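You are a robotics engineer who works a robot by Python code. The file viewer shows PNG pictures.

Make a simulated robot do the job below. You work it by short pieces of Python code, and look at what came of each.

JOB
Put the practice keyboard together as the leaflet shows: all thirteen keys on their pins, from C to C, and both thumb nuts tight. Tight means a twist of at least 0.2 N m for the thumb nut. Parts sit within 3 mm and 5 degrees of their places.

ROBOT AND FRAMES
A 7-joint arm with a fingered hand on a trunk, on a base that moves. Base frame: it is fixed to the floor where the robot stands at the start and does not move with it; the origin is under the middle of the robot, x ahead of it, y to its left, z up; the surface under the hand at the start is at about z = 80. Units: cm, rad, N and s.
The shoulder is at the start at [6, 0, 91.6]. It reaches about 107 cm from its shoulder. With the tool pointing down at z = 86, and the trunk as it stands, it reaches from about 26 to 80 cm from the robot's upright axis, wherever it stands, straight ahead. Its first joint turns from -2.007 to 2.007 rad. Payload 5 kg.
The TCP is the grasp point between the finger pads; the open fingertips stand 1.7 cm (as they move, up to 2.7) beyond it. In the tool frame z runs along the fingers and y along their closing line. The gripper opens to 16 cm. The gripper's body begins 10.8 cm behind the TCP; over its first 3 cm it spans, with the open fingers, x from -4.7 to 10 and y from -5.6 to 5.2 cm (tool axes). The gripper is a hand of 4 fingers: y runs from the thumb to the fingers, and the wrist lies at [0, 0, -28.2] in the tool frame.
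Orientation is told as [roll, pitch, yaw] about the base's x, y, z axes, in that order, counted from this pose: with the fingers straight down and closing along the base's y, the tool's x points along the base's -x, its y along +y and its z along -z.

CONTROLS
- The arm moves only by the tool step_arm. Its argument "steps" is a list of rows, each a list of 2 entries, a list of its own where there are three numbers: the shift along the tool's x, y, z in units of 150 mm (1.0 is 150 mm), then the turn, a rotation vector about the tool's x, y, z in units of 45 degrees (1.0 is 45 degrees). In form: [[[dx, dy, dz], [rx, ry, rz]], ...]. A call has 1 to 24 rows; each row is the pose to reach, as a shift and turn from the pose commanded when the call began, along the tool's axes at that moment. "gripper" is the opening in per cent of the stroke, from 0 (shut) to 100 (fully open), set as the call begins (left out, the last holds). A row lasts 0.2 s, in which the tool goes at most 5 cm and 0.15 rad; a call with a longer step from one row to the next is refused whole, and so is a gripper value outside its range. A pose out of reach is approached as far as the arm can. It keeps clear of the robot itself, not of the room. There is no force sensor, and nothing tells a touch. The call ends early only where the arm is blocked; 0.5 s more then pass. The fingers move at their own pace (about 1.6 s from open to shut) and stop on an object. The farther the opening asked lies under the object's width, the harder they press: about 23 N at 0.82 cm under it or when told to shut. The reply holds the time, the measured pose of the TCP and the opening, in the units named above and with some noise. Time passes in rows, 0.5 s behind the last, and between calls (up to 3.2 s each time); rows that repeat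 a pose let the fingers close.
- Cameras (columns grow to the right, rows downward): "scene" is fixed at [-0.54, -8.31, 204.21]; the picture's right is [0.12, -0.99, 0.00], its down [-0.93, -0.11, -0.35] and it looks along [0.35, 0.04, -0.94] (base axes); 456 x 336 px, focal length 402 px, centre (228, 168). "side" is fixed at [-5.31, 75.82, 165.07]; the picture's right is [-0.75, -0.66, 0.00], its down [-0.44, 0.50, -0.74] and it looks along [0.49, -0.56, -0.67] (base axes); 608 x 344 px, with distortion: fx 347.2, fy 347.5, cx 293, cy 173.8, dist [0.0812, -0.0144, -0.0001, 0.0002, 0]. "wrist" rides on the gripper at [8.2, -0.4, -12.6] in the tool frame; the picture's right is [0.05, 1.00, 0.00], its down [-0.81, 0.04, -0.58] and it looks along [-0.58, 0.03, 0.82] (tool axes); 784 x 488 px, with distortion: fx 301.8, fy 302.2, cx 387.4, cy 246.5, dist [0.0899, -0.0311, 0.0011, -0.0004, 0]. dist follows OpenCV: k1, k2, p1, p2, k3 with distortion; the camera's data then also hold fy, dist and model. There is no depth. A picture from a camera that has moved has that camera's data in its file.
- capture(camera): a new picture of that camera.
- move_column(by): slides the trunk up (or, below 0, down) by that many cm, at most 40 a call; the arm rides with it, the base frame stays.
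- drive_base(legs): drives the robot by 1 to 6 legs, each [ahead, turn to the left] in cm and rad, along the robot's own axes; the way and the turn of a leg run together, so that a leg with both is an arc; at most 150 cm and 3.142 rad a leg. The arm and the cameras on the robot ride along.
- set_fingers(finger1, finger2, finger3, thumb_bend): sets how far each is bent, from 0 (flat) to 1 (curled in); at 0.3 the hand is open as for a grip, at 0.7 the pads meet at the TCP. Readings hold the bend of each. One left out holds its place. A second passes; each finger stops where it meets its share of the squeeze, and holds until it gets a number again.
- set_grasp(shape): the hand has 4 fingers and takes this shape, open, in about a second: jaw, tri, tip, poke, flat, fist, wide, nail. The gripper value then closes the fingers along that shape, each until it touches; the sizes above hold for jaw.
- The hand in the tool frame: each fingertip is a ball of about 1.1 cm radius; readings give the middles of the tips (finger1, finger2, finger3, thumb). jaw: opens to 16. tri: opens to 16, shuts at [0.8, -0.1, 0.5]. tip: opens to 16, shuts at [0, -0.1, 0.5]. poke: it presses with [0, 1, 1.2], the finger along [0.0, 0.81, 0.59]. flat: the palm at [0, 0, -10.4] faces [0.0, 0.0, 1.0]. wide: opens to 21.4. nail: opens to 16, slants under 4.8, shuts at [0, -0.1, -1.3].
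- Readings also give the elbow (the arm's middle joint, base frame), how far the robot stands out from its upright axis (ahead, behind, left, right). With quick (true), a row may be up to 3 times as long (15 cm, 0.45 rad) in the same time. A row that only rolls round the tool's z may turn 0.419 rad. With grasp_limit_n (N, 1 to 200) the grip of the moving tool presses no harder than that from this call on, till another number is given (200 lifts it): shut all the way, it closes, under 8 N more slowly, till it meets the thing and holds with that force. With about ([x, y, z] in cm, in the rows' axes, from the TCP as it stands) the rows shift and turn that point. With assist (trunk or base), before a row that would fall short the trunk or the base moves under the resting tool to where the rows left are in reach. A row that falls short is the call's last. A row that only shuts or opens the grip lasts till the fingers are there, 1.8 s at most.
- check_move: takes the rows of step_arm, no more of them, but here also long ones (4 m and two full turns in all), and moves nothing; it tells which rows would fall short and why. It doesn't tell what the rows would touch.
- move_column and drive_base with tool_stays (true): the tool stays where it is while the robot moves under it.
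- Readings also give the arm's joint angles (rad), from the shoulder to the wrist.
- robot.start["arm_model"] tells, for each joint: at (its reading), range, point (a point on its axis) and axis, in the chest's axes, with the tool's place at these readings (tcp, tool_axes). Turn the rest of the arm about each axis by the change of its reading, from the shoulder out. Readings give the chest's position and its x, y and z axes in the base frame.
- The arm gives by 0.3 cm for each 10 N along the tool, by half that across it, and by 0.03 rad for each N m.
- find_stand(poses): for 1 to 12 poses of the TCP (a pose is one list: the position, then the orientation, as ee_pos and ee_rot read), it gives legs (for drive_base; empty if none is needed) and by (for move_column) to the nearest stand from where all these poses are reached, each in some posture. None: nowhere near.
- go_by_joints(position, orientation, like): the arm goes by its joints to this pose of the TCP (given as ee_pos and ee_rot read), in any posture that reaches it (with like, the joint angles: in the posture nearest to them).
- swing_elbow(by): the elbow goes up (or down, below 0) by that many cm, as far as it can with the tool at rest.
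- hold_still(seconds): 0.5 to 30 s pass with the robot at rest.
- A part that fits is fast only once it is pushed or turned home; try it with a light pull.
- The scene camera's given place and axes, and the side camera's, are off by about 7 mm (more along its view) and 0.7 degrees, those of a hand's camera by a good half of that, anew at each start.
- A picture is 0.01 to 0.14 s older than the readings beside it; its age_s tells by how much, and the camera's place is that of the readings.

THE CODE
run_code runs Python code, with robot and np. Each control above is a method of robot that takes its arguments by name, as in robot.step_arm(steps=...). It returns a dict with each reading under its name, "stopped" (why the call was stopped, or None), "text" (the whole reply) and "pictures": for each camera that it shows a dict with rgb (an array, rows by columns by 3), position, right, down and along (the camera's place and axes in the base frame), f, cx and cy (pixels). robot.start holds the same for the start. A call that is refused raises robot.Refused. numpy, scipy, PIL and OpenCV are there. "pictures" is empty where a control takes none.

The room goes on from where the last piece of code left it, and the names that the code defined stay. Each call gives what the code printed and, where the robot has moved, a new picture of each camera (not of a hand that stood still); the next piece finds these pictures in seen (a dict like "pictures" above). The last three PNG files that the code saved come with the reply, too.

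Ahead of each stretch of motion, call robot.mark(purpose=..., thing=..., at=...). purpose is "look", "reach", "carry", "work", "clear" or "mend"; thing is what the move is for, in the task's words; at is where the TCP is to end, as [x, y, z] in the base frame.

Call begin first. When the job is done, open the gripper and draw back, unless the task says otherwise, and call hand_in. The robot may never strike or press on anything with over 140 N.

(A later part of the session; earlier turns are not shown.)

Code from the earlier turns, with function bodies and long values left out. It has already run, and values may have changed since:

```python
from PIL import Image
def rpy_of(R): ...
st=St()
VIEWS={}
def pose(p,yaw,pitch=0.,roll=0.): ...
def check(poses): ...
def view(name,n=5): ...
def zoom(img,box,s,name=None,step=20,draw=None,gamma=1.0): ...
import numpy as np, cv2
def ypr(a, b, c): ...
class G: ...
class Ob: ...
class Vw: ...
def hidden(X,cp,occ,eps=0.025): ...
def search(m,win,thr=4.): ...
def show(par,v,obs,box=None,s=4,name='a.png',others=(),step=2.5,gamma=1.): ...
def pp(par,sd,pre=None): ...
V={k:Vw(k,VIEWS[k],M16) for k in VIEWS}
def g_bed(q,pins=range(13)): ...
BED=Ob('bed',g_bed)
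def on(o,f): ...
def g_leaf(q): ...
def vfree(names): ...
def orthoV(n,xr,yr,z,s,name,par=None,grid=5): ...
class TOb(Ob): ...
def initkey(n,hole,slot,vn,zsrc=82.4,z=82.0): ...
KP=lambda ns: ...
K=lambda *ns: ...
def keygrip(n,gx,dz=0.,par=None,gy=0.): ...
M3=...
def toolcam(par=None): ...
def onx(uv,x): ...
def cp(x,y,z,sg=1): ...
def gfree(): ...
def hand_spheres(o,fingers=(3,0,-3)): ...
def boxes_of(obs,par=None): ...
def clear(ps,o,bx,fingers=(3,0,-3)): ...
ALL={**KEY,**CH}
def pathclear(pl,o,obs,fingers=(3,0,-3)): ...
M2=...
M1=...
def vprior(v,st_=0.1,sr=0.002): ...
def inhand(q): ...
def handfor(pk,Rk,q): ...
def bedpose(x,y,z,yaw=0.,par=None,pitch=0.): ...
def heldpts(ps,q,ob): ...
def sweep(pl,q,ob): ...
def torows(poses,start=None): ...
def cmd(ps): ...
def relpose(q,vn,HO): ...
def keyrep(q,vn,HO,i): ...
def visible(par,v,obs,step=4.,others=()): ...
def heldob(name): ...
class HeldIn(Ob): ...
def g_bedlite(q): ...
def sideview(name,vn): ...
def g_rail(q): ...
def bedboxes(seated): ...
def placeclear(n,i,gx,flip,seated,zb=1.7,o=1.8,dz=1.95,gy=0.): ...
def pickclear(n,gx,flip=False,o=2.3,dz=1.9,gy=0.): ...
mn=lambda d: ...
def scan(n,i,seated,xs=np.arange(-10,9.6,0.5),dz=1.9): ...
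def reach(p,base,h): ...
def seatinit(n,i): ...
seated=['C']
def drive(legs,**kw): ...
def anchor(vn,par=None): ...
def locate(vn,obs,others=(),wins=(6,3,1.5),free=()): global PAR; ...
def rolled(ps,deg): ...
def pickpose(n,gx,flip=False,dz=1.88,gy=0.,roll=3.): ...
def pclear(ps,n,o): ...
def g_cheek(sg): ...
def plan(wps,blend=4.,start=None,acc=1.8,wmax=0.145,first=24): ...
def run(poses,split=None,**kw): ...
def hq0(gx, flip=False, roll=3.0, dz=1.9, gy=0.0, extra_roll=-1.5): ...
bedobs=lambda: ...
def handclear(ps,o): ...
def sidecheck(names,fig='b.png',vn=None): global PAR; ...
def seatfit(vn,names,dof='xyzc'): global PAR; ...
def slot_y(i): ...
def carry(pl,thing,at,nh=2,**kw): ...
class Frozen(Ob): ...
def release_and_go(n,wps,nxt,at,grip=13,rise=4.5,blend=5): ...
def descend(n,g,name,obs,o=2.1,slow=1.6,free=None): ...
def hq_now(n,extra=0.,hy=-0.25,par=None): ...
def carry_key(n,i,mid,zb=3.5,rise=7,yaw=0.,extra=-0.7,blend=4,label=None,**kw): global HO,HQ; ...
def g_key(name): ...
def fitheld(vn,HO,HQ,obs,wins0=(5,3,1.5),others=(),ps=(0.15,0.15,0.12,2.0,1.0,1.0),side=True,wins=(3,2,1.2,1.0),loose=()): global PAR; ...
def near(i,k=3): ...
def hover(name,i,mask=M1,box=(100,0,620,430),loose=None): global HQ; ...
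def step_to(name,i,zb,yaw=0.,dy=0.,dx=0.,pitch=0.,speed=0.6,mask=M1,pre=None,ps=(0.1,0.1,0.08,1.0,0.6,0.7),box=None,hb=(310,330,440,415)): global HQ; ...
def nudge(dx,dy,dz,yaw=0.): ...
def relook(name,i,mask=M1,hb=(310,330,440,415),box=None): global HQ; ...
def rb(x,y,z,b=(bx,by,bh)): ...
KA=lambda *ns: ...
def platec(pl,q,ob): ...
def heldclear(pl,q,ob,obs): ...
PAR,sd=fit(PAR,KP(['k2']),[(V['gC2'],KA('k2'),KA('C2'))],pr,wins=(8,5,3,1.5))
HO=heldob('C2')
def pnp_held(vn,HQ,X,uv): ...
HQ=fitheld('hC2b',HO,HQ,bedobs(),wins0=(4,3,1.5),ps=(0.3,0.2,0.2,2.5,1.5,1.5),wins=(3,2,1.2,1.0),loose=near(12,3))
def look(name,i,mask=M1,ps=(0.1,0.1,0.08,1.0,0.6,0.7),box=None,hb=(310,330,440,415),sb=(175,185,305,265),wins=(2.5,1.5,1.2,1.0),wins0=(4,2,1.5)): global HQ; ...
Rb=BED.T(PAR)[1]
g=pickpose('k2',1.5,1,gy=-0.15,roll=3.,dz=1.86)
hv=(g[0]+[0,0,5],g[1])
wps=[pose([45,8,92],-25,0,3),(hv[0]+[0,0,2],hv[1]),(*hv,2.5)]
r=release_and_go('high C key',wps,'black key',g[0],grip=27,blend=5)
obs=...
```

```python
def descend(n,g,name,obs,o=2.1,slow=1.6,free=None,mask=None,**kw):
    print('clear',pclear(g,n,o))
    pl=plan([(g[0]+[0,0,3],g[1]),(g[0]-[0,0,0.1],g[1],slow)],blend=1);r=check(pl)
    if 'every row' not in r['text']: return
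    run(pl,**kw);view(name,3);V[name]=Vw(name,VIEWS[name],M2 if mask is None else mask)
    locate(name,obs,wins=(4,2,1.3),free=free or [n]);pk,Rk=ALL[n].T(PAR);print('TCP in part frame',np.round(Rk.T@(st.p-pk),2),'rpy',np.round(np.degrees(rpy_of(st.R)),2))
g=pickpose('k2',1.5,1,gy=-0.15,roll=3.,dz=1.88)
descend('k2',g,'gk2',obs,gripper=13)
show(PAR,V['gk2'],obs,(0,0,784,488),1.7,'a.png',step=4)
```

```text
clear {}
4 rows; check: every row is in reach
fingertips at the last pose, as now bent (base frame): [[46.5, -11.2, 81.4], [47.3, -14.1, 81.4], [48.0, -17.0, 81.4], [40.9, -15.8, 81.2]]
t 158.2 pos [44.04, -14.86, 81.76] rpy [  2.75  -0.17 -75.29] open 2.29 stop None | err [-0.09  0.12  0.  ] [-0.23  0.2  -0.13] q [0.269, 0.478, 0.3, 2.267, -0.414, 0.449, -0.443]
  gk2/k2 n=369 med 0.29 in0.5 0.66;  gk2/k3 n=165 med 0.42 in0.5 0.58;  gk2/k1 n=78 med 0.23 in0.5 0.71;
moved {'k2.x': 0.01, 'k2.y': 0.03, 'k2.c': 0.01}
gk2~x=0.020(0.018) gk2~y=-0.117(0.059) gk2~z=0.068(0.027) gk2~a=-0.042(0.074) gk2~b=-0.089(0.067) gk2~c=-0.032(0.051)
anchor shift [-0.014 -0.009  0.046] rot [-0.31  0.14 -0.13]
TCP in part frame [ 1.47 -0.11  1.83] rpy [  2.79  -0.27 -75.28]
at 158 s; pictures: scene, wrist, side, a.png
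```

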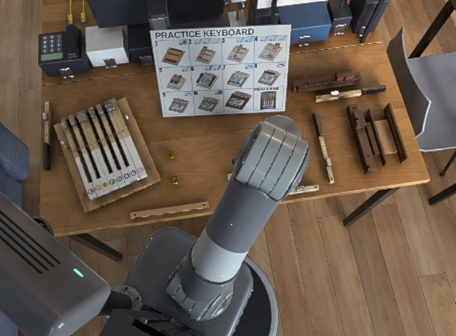

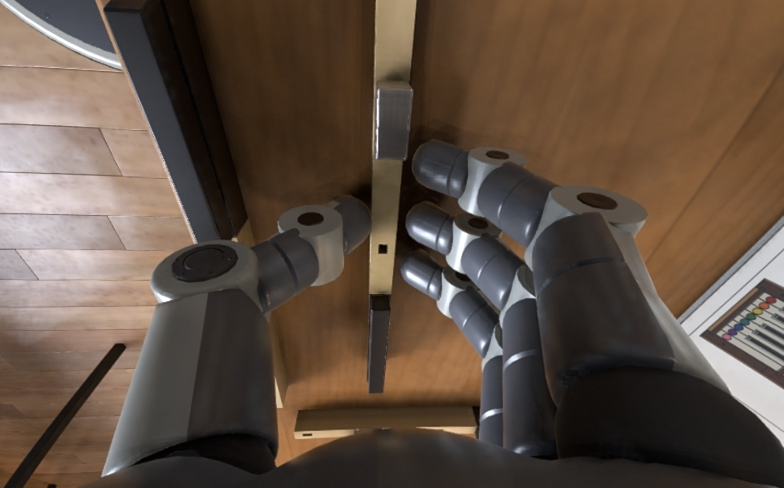

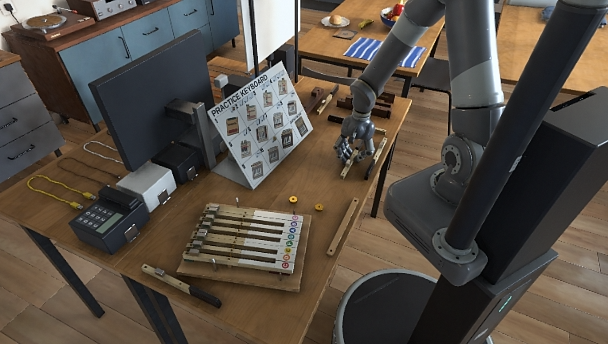

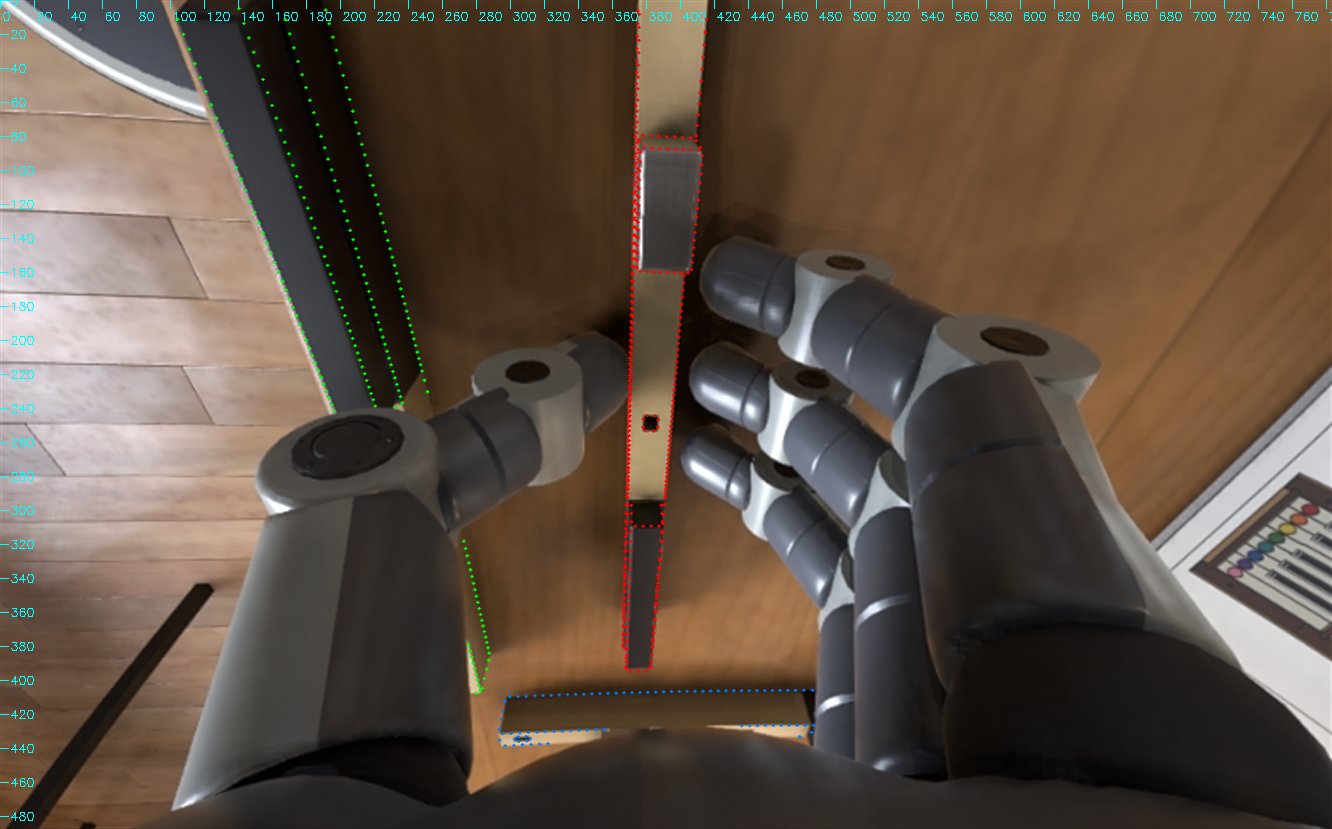

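```python
run([(st.p+[0,0,0.19],st.R)])
carry_key('k2',10,[pose([46,10,92],-112,0,4)],zb=4.1,rise=7,extra=-1.4,label='black key',box=(130,0,650,430))
```

```text
t 159.0 pos [44.05, -14.89, 82.0] rpy [  2.86  -0.17 -75.29] open 2.13 stop None | err [-0.06  0.1   0.  ] [ 0.11 -0.05 -0.01] q [0.272, 0.473, 0.304, 2.267, -0.412, 0.454, -0.447]
expected in hand [ 1.46 -0.25 -1.93] [   4.2   -0.3 -179.9]
[16]
16 rows; check: every row is in reach
fingertips at the last pose, as now bent (base frame): [[55.5, 34.6, 88.6], [53.0, 33.1, 88.7], [50.4, 31.5, 88.7], [50.7, 36.9, 88.6]]
held part/hand to leaflet 9.2, to shoulder axis 31.5
t 163.7 pos [51.8, 34.87, 89.1] rpy [   4.13    0.   -148.68] open 0.74 stop None | err [-0.06 -0.02  0.08] [ 0.19 -0.19  0.03] q [-0.848, 0.684, 0.269, 1.599, -0.595, 1.066, 1.644]
H.x=1.465(0.016) H.y=-0.142(0.018) H.z=-1.990(0.020) H.a=3.264(0.461) H.b=-0.625(0.082) H.c=-179.811(0.071) hk2~x=-0.021(0.007) hk2~y=-0.047(0.004) hk2~z=-0.007(0.005) hk2~a=-0.012(0.022) hk2~b=-0.029(0.023) hk2~c=-0.003(0.020)
H:0.45 bed:0.23 sC:0.13 sE:0.23 sD:0.13 sF:0.28 sG:0.15 sA:0.13 sB:0.29 sC2:0.22 k5:0.16 H:0.18
  F x 0.06 | y: front 0.00, -12.5 0.01, hole 0.03, slot 0.04
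  G x 0.02 | y: front -0.00, -12.5 0.01, hole 0.03, slot 0.04
  A x -0.00 | y: front -0.01, -12.5 -0.01, hole -0.01, slot -0.00
  B x 0.01 | y: front -0.03, -12.5 -0.03, hole -0.03, slot -0.03
  C2 x 0.04 | y: front -0.02, -12.5 -0.02, hole -0.01, slot -0.01
hole [-0.021 -0.074  4.135] slot [-0.022 -0.027  4.274] head [-0.02  -0.145  3.925] rpy [-0.95 -0.69  0.23]
anchor shift [-0.044  0.023  0.091] rot [ 0.16 -0.31  0.13]
at 164 s; pictures: scene, wrist, side, a.png
```

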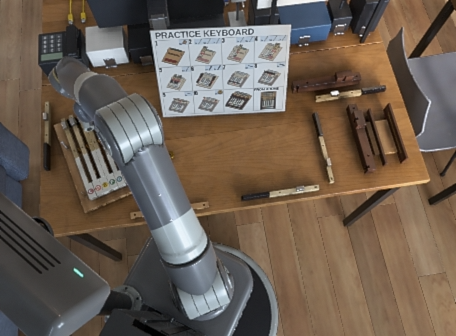

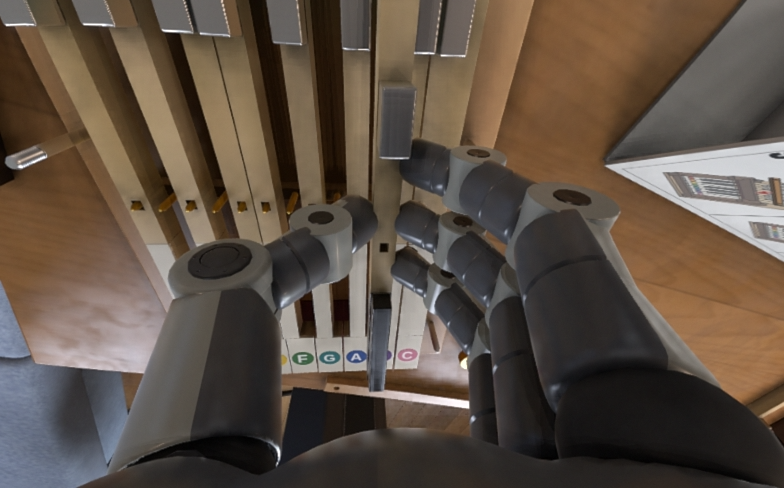

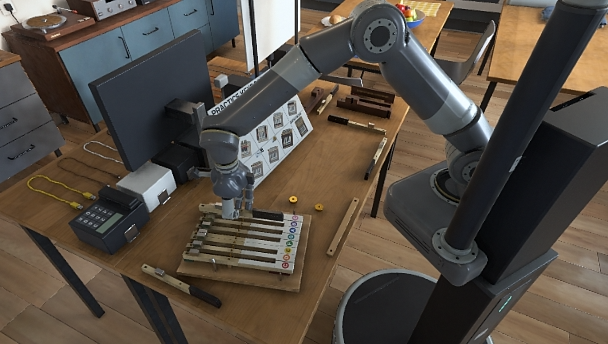

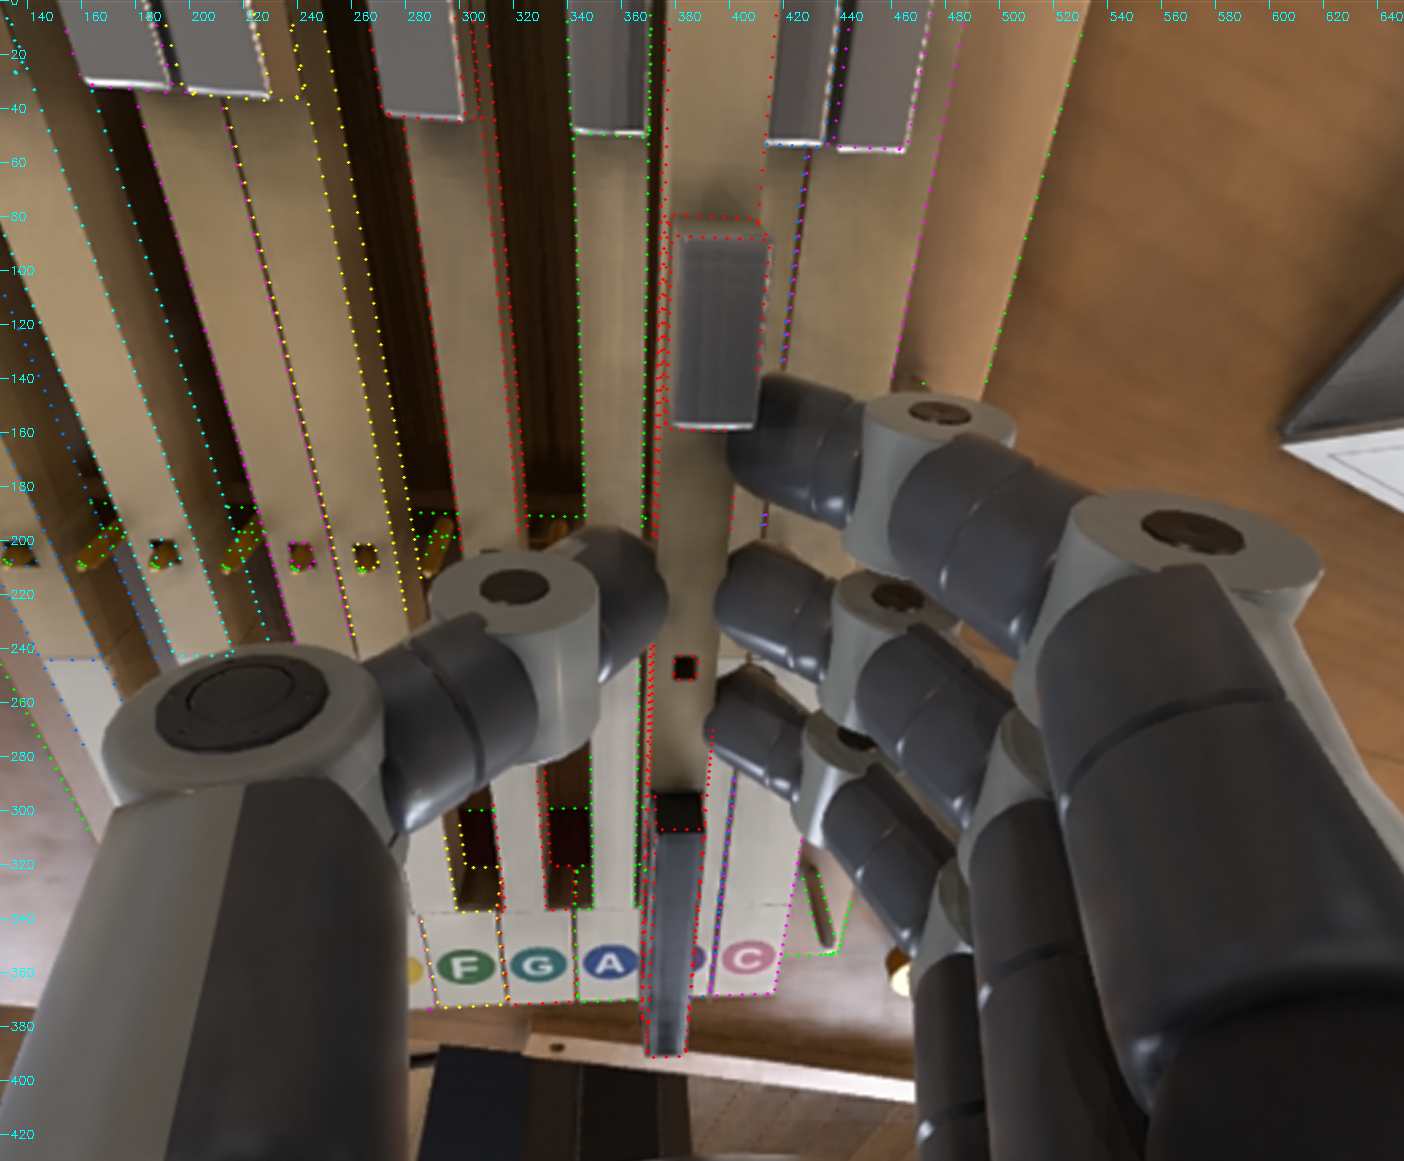

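```python
def step_to(name,i,zb,yaw=0.,dy=0.,dx=0.,pitch=0.,speed=0.6,pre=None,roll=0.,**kw):
    def tg(z):
        p,R=bedpose(dx,slot_y(i)+dy,z,yaw,pitch=pitch);return handfor(p,R@ypr(np.radians(roll),0,0),HQ)
    print('hand clearance',handclear(tg(zb),1.0))
    w=[(*tg(zb),speed)]
    if pre is not None: w=[(*tg(pre),speed)]+w
    run(plan(w,blend=0.2));look(name,i,**kw)
step_to('sk21',10,2.6,yaw=0.0,dx=0.04,dy=-0.02,speed=0.7,pre=3.6,hb=(335,20,445,105),sb=(175,190,305,270))
```

```text
hand clearance {'pins': (0.9, 'T'), 'A': (1.0, 'T')}
t 164.9 pos [51.91, 35.0, 87.58] rpy [   3.38   -0.69 -149.03] open 0.73 stop None | err [0.03 0.03 0.03] [-0.14  0.01 -0.23] q [-0.84, 0.716, 0.269, 1.587, -0.579, 1.054, 1.642]
H.x=1.437(0.015) H.y=-0.146(0.017) H.z=-1.948(0.019) H.a=3.309(0.430) H.b=-0.555(0.093) H.c=-179.559(0.071) sk21~x=0.023(0.004) sk21~y=-0.067(0.003) sk21~z=0.025(0.004) sk21~a=0.041(0.017) sk21~b=-0.034(0.020) sk21~c=0.029(0.014)
H:0.42 bed:0.28 sC:0.12 sE:0.24 sD:0.15 sF:0.28 sG:0.16 sA:0.17 sB:0.28 sC2:0.25 H:0.25
  A x 0.00 | y: front -0.01, -12.5 -0.01, hole -0.00, slot -0.00
  B x 0.02 | y: front -0.02, -12.5 -0.02, hole -0.03, slot -0.03
  C2 x 0.04 | y: front -0.02, -12.5 -0.02, hole -0.02, slot -0.02
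hole [ 0.097 -0.062  2.724] slot [ 0.097 -0.065  2.696] head [ 0.097 -0.058  2.766] rpy [-0.02  0.14 -0.01]
anchor shift [ 0.053 -0.029  0.081] rot [-0.08  0.01 -0.26]
at 165 s; pictures: scene, wrist, side, a.png
```

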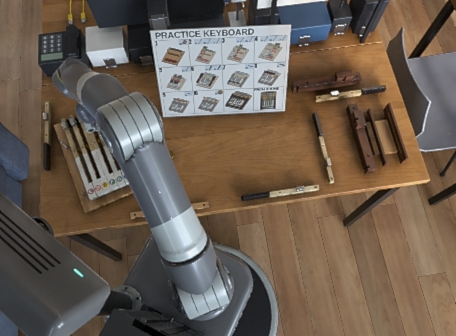

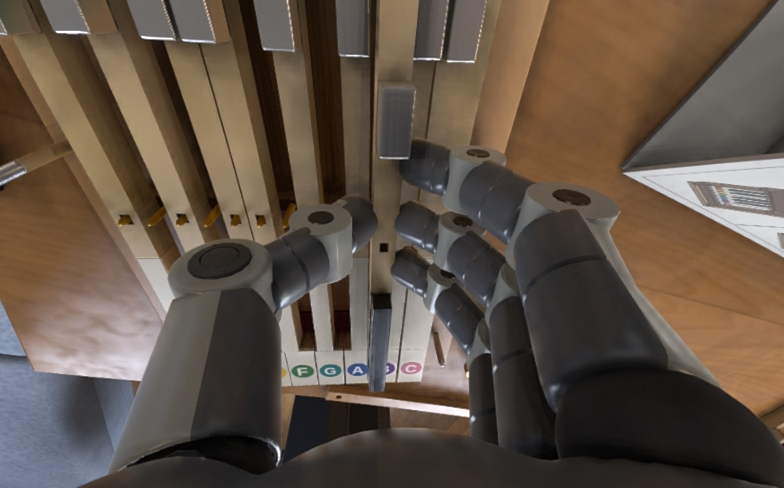

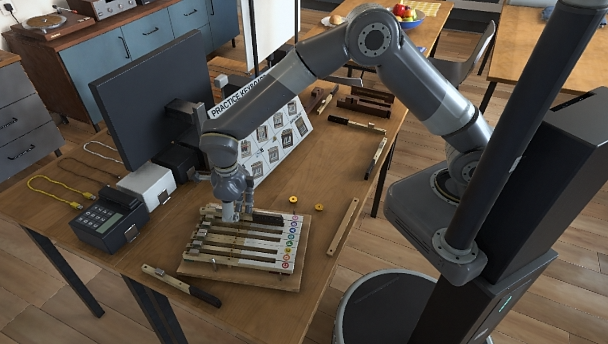

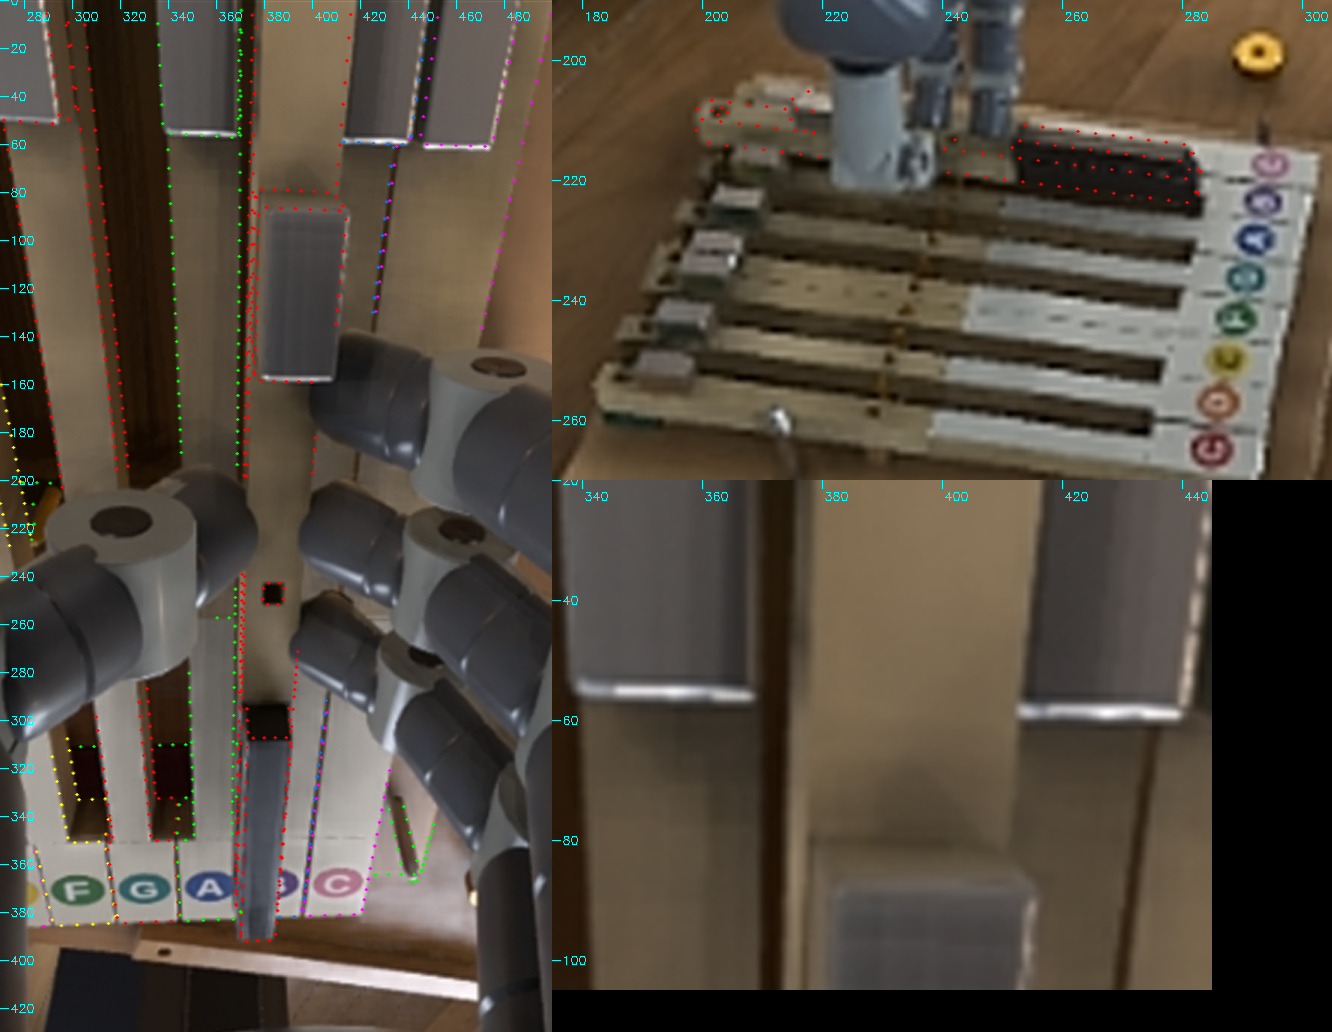

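```python
robot.mark(purpose='carry',thing='black key',at=list(map(float,st.p-[0,0,1.0])))
step_to('sk22',10,1.74,yaw=0.0,dx=0.05,dy=-0.01,speed=0.5,pre=2.5,hb=(335,20,445,105),sb=(175,190,305,270))
```

```text
hand clearance {'pins': (0.32, 'T'), 'G': (0.94, 'T'), 'A': (0.1, 'T'), 'B': (0.29, '1'), 'C2': (0.33, '1')}
t 165.8 pos [51.86, 34.98, 86.74] rpy [   3.38   -0.57 -148.97] open 0.73 stop None | err [-0.01  0.03  0.09] [-0.08  0.    0.08] q [-0.826, 0.731, 0.293, 1.59, -0.604, 1.04, 1.665]
H.x=1.461(0.015) H.y=-0.159(0.015) H.z=-1.971(0.019) H.a=3.898(0.381) H.b=-0.415(0.091) H.c=-179.620(0.056) sk22~x=-0.002(0.004) sk22~y=-0.030(0.002) sk22~z=0.017(0.004) sk22~a=-0.071(0.016) sk22~b=0.042(0.018) sk22~c=-0.073(0.013)
H:0.34 bed:0.28 sC:0.14 sE:0.19 sD:0.16 sF:0.28 sG:0.14 sA:0.21 sB:0.20 sC2:0.33 H:0.25
  A x 0.00 | y: front -0.01, -12.5 -0.01, hole -0.00, slot 0.01
  B x 0.02 | y: front -0.01, -12.5 -0.01, hole -0.02, slot -0.03
  C2 x 0.04 | y: front -0.02, -12.5 -0.02, hole -0.01, slot -0.01
hole [0.06  0.005 1.843] slot [ 0.06  -0.003  1.79 ] head [0.06  0.017 1.921] rpy [ 0.52  0.26 -0.04]
anchor shift [0.03  0.025 0.123] rot [-0.12  0.07  0.03]
at 166 s; pictures: scene, wrist, side, a.png
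```

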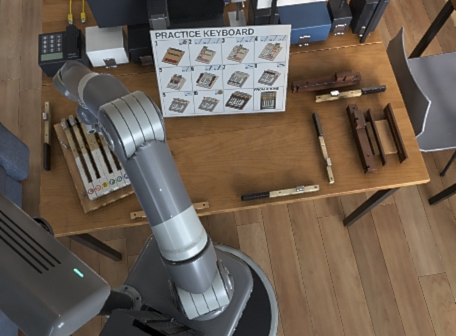

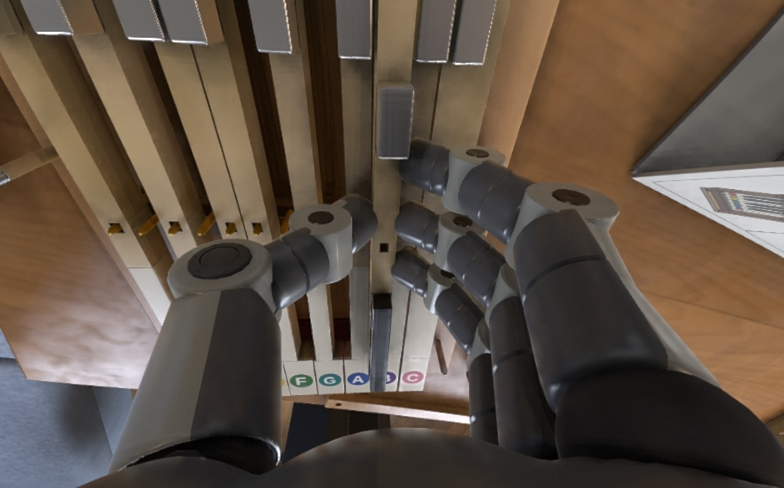

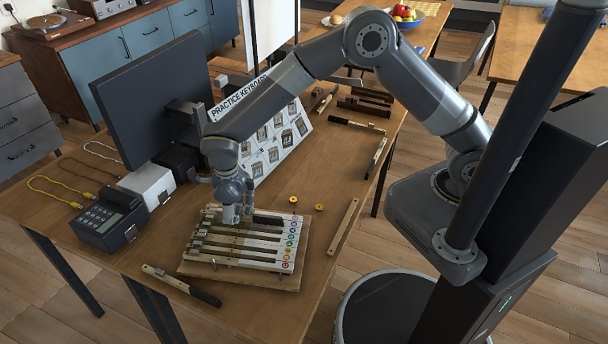

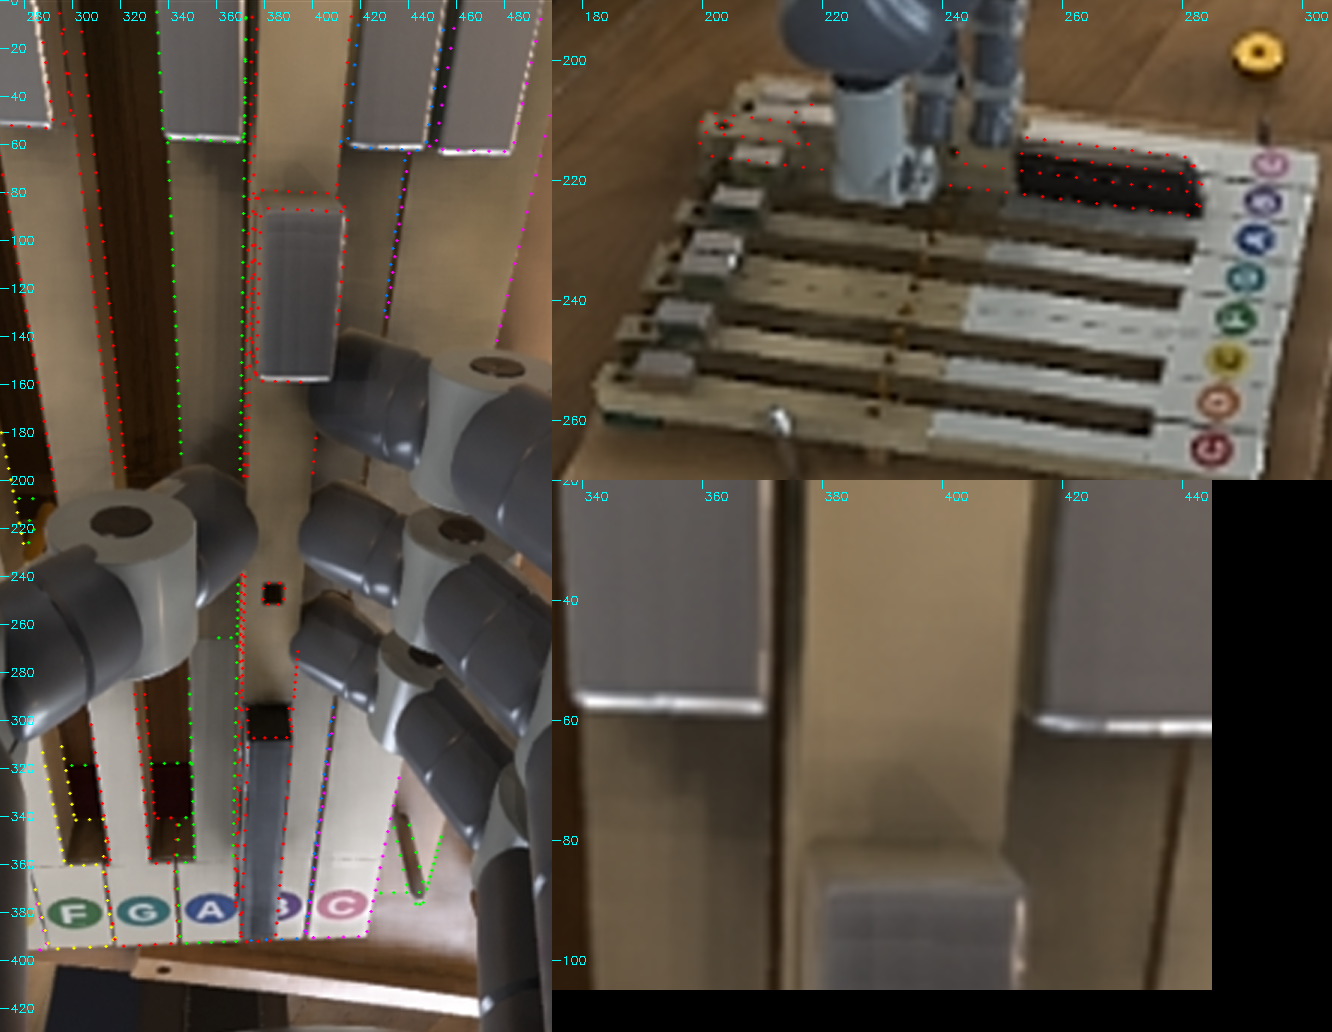

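```python
def next_key(done,i,n,gx,flip,mid,label='black key',nl='black key',obsn=(),roll=3.,blend=6,grip=13,hz=5):
    global obs,g
    g=pickpose(n,gx,flip,gy=-0.15 if flip else 0.15,roll=roll,dz=1.9)
    hv=(g[0]+[0,0,hz],g[1])
    wps=mid+[(hv[0]+[0,0,2],hv[1]),(*hv,2.5)]
    r=release_and_go(label,wps,nl,g[0],grip=grip,blend=blend)
    if r is None: return
    seated.append(done);seatinit(done,i)
    sidecheck([done])
    view('p'+n,4);V['p'+n]=Vw('p'+n,VIEWS['p'+n],M2)
    obs=KA(n,*obsn)
    locate('p'+n,obs,free=[n])
    show(PAR,V['p'+n],obs,(0,0,784,488),1.7,'a.png',step=4)
next_key('k2',10,'k3',1.5,0,[pose([46,8,92],-112,0,3)],obsn=('k1','cR','rail'))
```

```text
17 rows; check: every row is in reach
fingertips at the last pose, as now bent (base frame): [[38.7, -19.3, 86.0], [39.5, -22.1, 86.0], [40.3, -25.0, 85.9], [36.6, -22.9, 86.0]]
t 167.1 pos [51.83, 35.04, 86.61] rpy [   3.38   -0.57 -148.97] open 2.16 stop None | err [-0.07  0.06 -0.2 ] [ 0.04 -0.06  0.05] q [-0.826, 0.733, 0.293, 1.59, -0.604, 1.038, 1.669]
t 170.8 pos [38.31, -22.51, 86.5] rpy [  3.09   0.17 -75.23] open 2.14 stop None | err [ 0.18 -0.03 -0.38] [ 0.19 -0.05 -0.11] q [0.576, 0.332, 0.36, 2.318, -0.298, 0.56, -0.845]
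k2 height at head -0.06, balance -0.10, rear -0.14
  pk3/k3 n=282 med 0.25 in0.5 0.77;  pk3/k1 n=94 med 0.24 in0.5 0.79;  pk3/cR n=42 med 0.20 in0.5 0.79;
moved {'k3.x': 0.0, 'k3.y': 0.01, 'k3.c': 0.08}
pk3~x=-0.002(0.035) pk3~y=-0.050(0.035) pk3~z=0.024(0.035) pk3~a=-0.086(0.089) pk3~b=-0.005(0.087) pk3~c=-0.005(0.095)
anchor shift [ 0.144 -0.119 -0.389] rot [ 0.13 -0.02 -0.08]
at 171 s; pictures: scene, wrist, side, b.png, a.png
```

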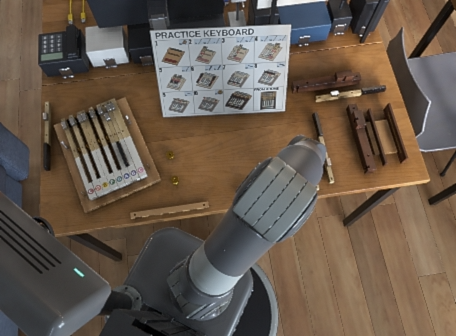

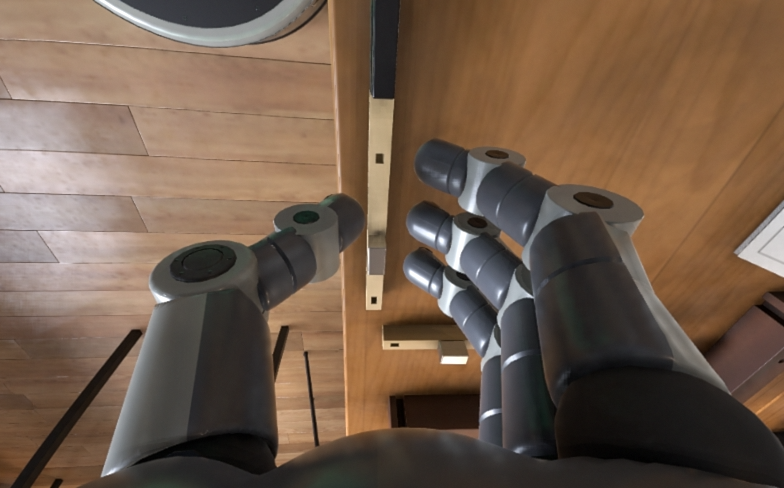

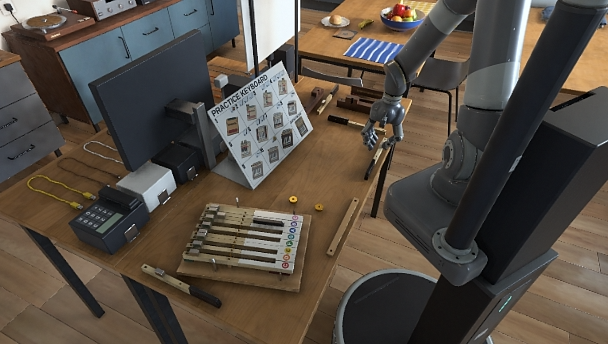

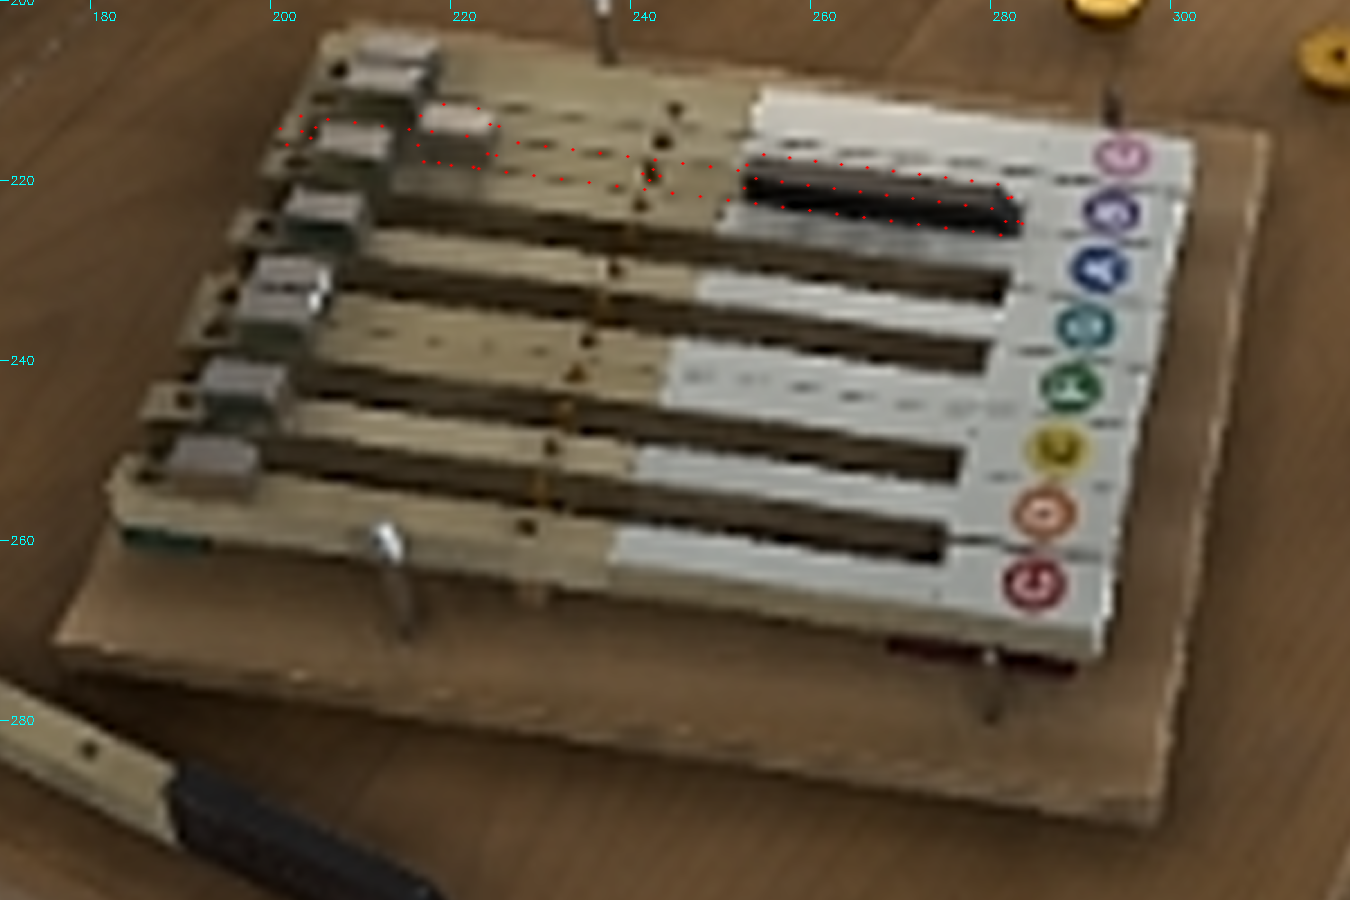

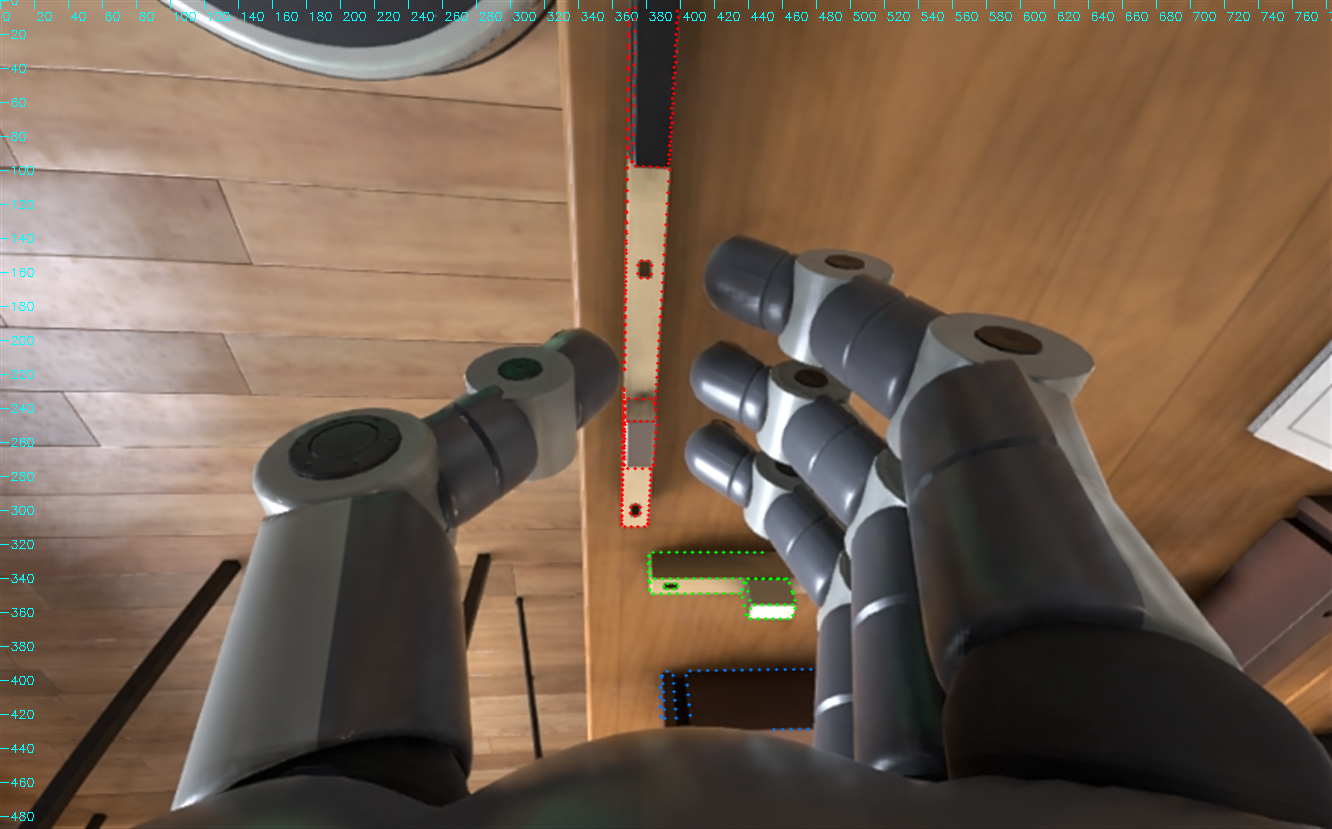

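```python
g=pickpose('k3',1.5,0,gy=0.17,roll=3.,dz=1.97)
descend('k3',g,'gk3',obs[:3])
show(PAR,V['gk3'],obs,(200,0,600,488),2,'a.png',step=4)
```

```text
clear {}
4 rows; check: every row is in reach
fingertips at the last pose, as now bent (base frame): [[39.3, -18.9, 81.4], [40.0, -21.8, 81.4], [40.9, -24.7, 81.4], [35.9, -23.0, 81.4]]
t 172.1 pos [37.95, -22.38, 82.01] rpy [  2.92   0.17 -74.71] open 2.15 stop None | err [-0.2   0.08  0.16] [0.15 0.12 0.33] q [0.511, 0.442, 0.293, 2.328, -0.34, 0.422, -0.745]
  gk3/k3 n=335 med 0.31 in0.5 0.67;  gk3/k1 n=98 med 0.28 in0.5 0.72;
moved {'k3.x': -0.01, 'k3.y': -0.02, 'k3.c': -0.01}
gk3~x=0.075(0.032) gk3~y=-0.137(0.034) gk3~z=-0.053(0.028) gk3~a=-0.003(0.095) gk3~b=-0.016(0.099) gk3~c=-0.013(0.103)
anchor shift [-0.05   0.009  0.121] rot [0.13 0.08 0.29]
TCP in part frame [1.46 0.13 1.99] rpy [  2.96   0.15 -74.76]
at 172 s; pictures: scene, wrist, side, a.png
```

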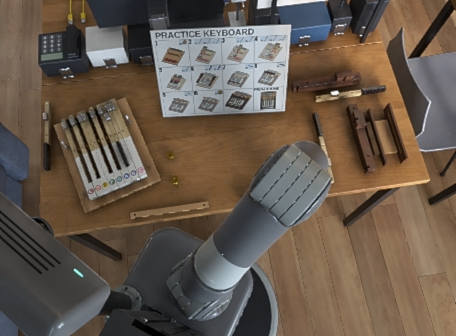

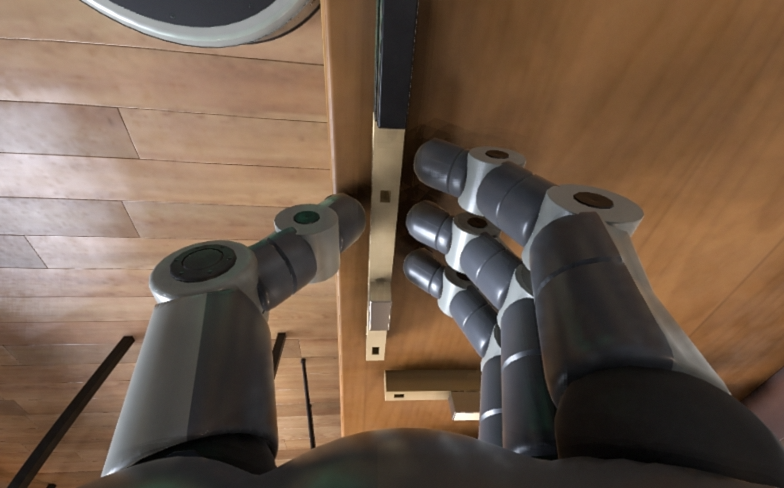

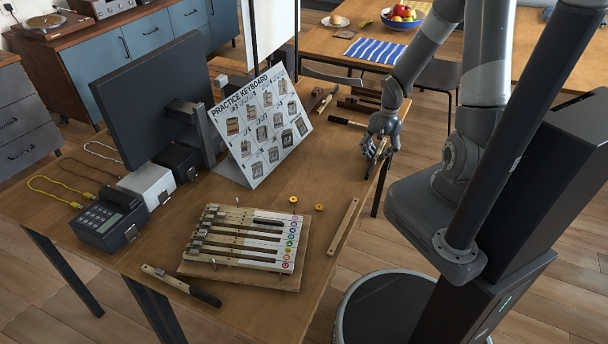

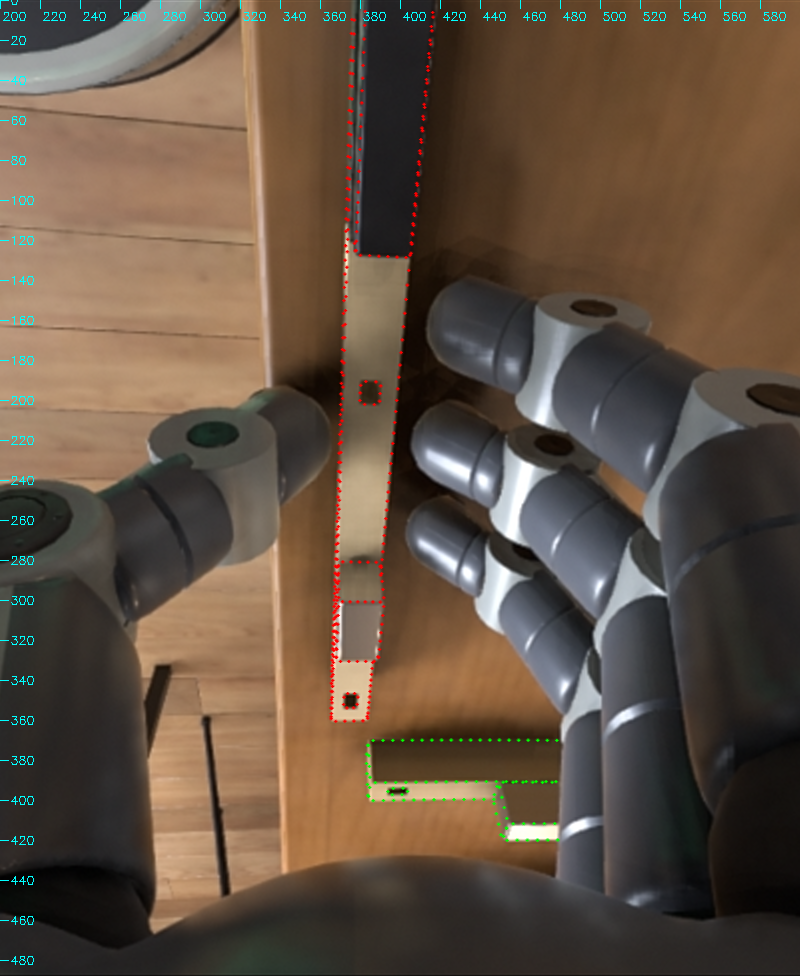

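```python
carry_key('k3',8,[pose([46,7,92],-22,0,4)],zb=4.1,rise=7,extra=-1.0,label='black key',box=(130,0,650,430))
```

```text
expected in hand [-1.46 -0.25 -1.91] [-4.  -0.2 -0.3]
[18]
18 rows; check: every row is in reach
fingertips at the last pose, as now bent (base frame): [[46.7, 37.8, 88.4], [49.3, 39.2, 88.3], [51.8, 40.9, 88.3], [51.6, 35.6, 88.3]]
held part/hand to leaflet 6.1, to shoulder axis 27.4
t 177.6 pos [50.31, 37.51, 88.73] rpy [ 3.95 -0.06 31.68] open 0.88 stop None | err [ 0.    0.09 -0.26] [ 0.1  -0.18 -0.04] q [-0.499, 0.817, 0.763, 1.599, -0.876, 1.121, -1.344]
H.x=-1.352(0.016) H.y=-0.267(0.018) H.z=-2.110(0.027) H.a=-5.483(0.473) H.b=-0.863(0.098) H.c=-0.128(0.042) hk3~x=-0.065(0.006) hk3~y=-0.028(0.006) hk3~z=0.036(0.004) hk3~a=0.030(0.023) hk3~b=0.105(0.033) hk3~c=-0.028(0.024)
H:0.33 bed:0.16 sC:0.16 sE:0.18 sD:0.12 sF:0.17 sG:0.10 sA:0.15 sB:0.22 sC2:0.18 sk2:0.26 k5:0.19 H:0.49
  E x 0.05 | y: front -0.02, -12.5 -0.02, hole -0.00, slot 0.01
  F x 0.07 | y: front 0.02, -12.5 0.02, hole 0.03, slot 0.04
  G x -0.02 | y: front 0.02, -12.5 0.02, hole 0.03, slot 0.04
  A x -0.03 | y: front 0.01, -12.5 0.01, hole 0.01, slot 0.01
  B x -0.02 | y: front -0.07, -12.5 -0.06, hole -0.02, slot 0.01
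  C2 x -0.05 | y: front -0.00, -12.5 -0.00, hole -0.01, slot -0.01
  k2 x -0.02 | y: front 0.11, -12.5 0.08, hole 0.02, slot -0.03
hole [0.136 0.029 3.689] slot [0.135 0.046 3.843] head [0.138 0.005 3.456] rpy [-1.45 -0.76  0.08]
anchor shift [ 0.012  0.04  -0.204] rot [ 0.09 -0.01 -0.03]
at 178 s; pictures: scene, wrist, side, a.png
```

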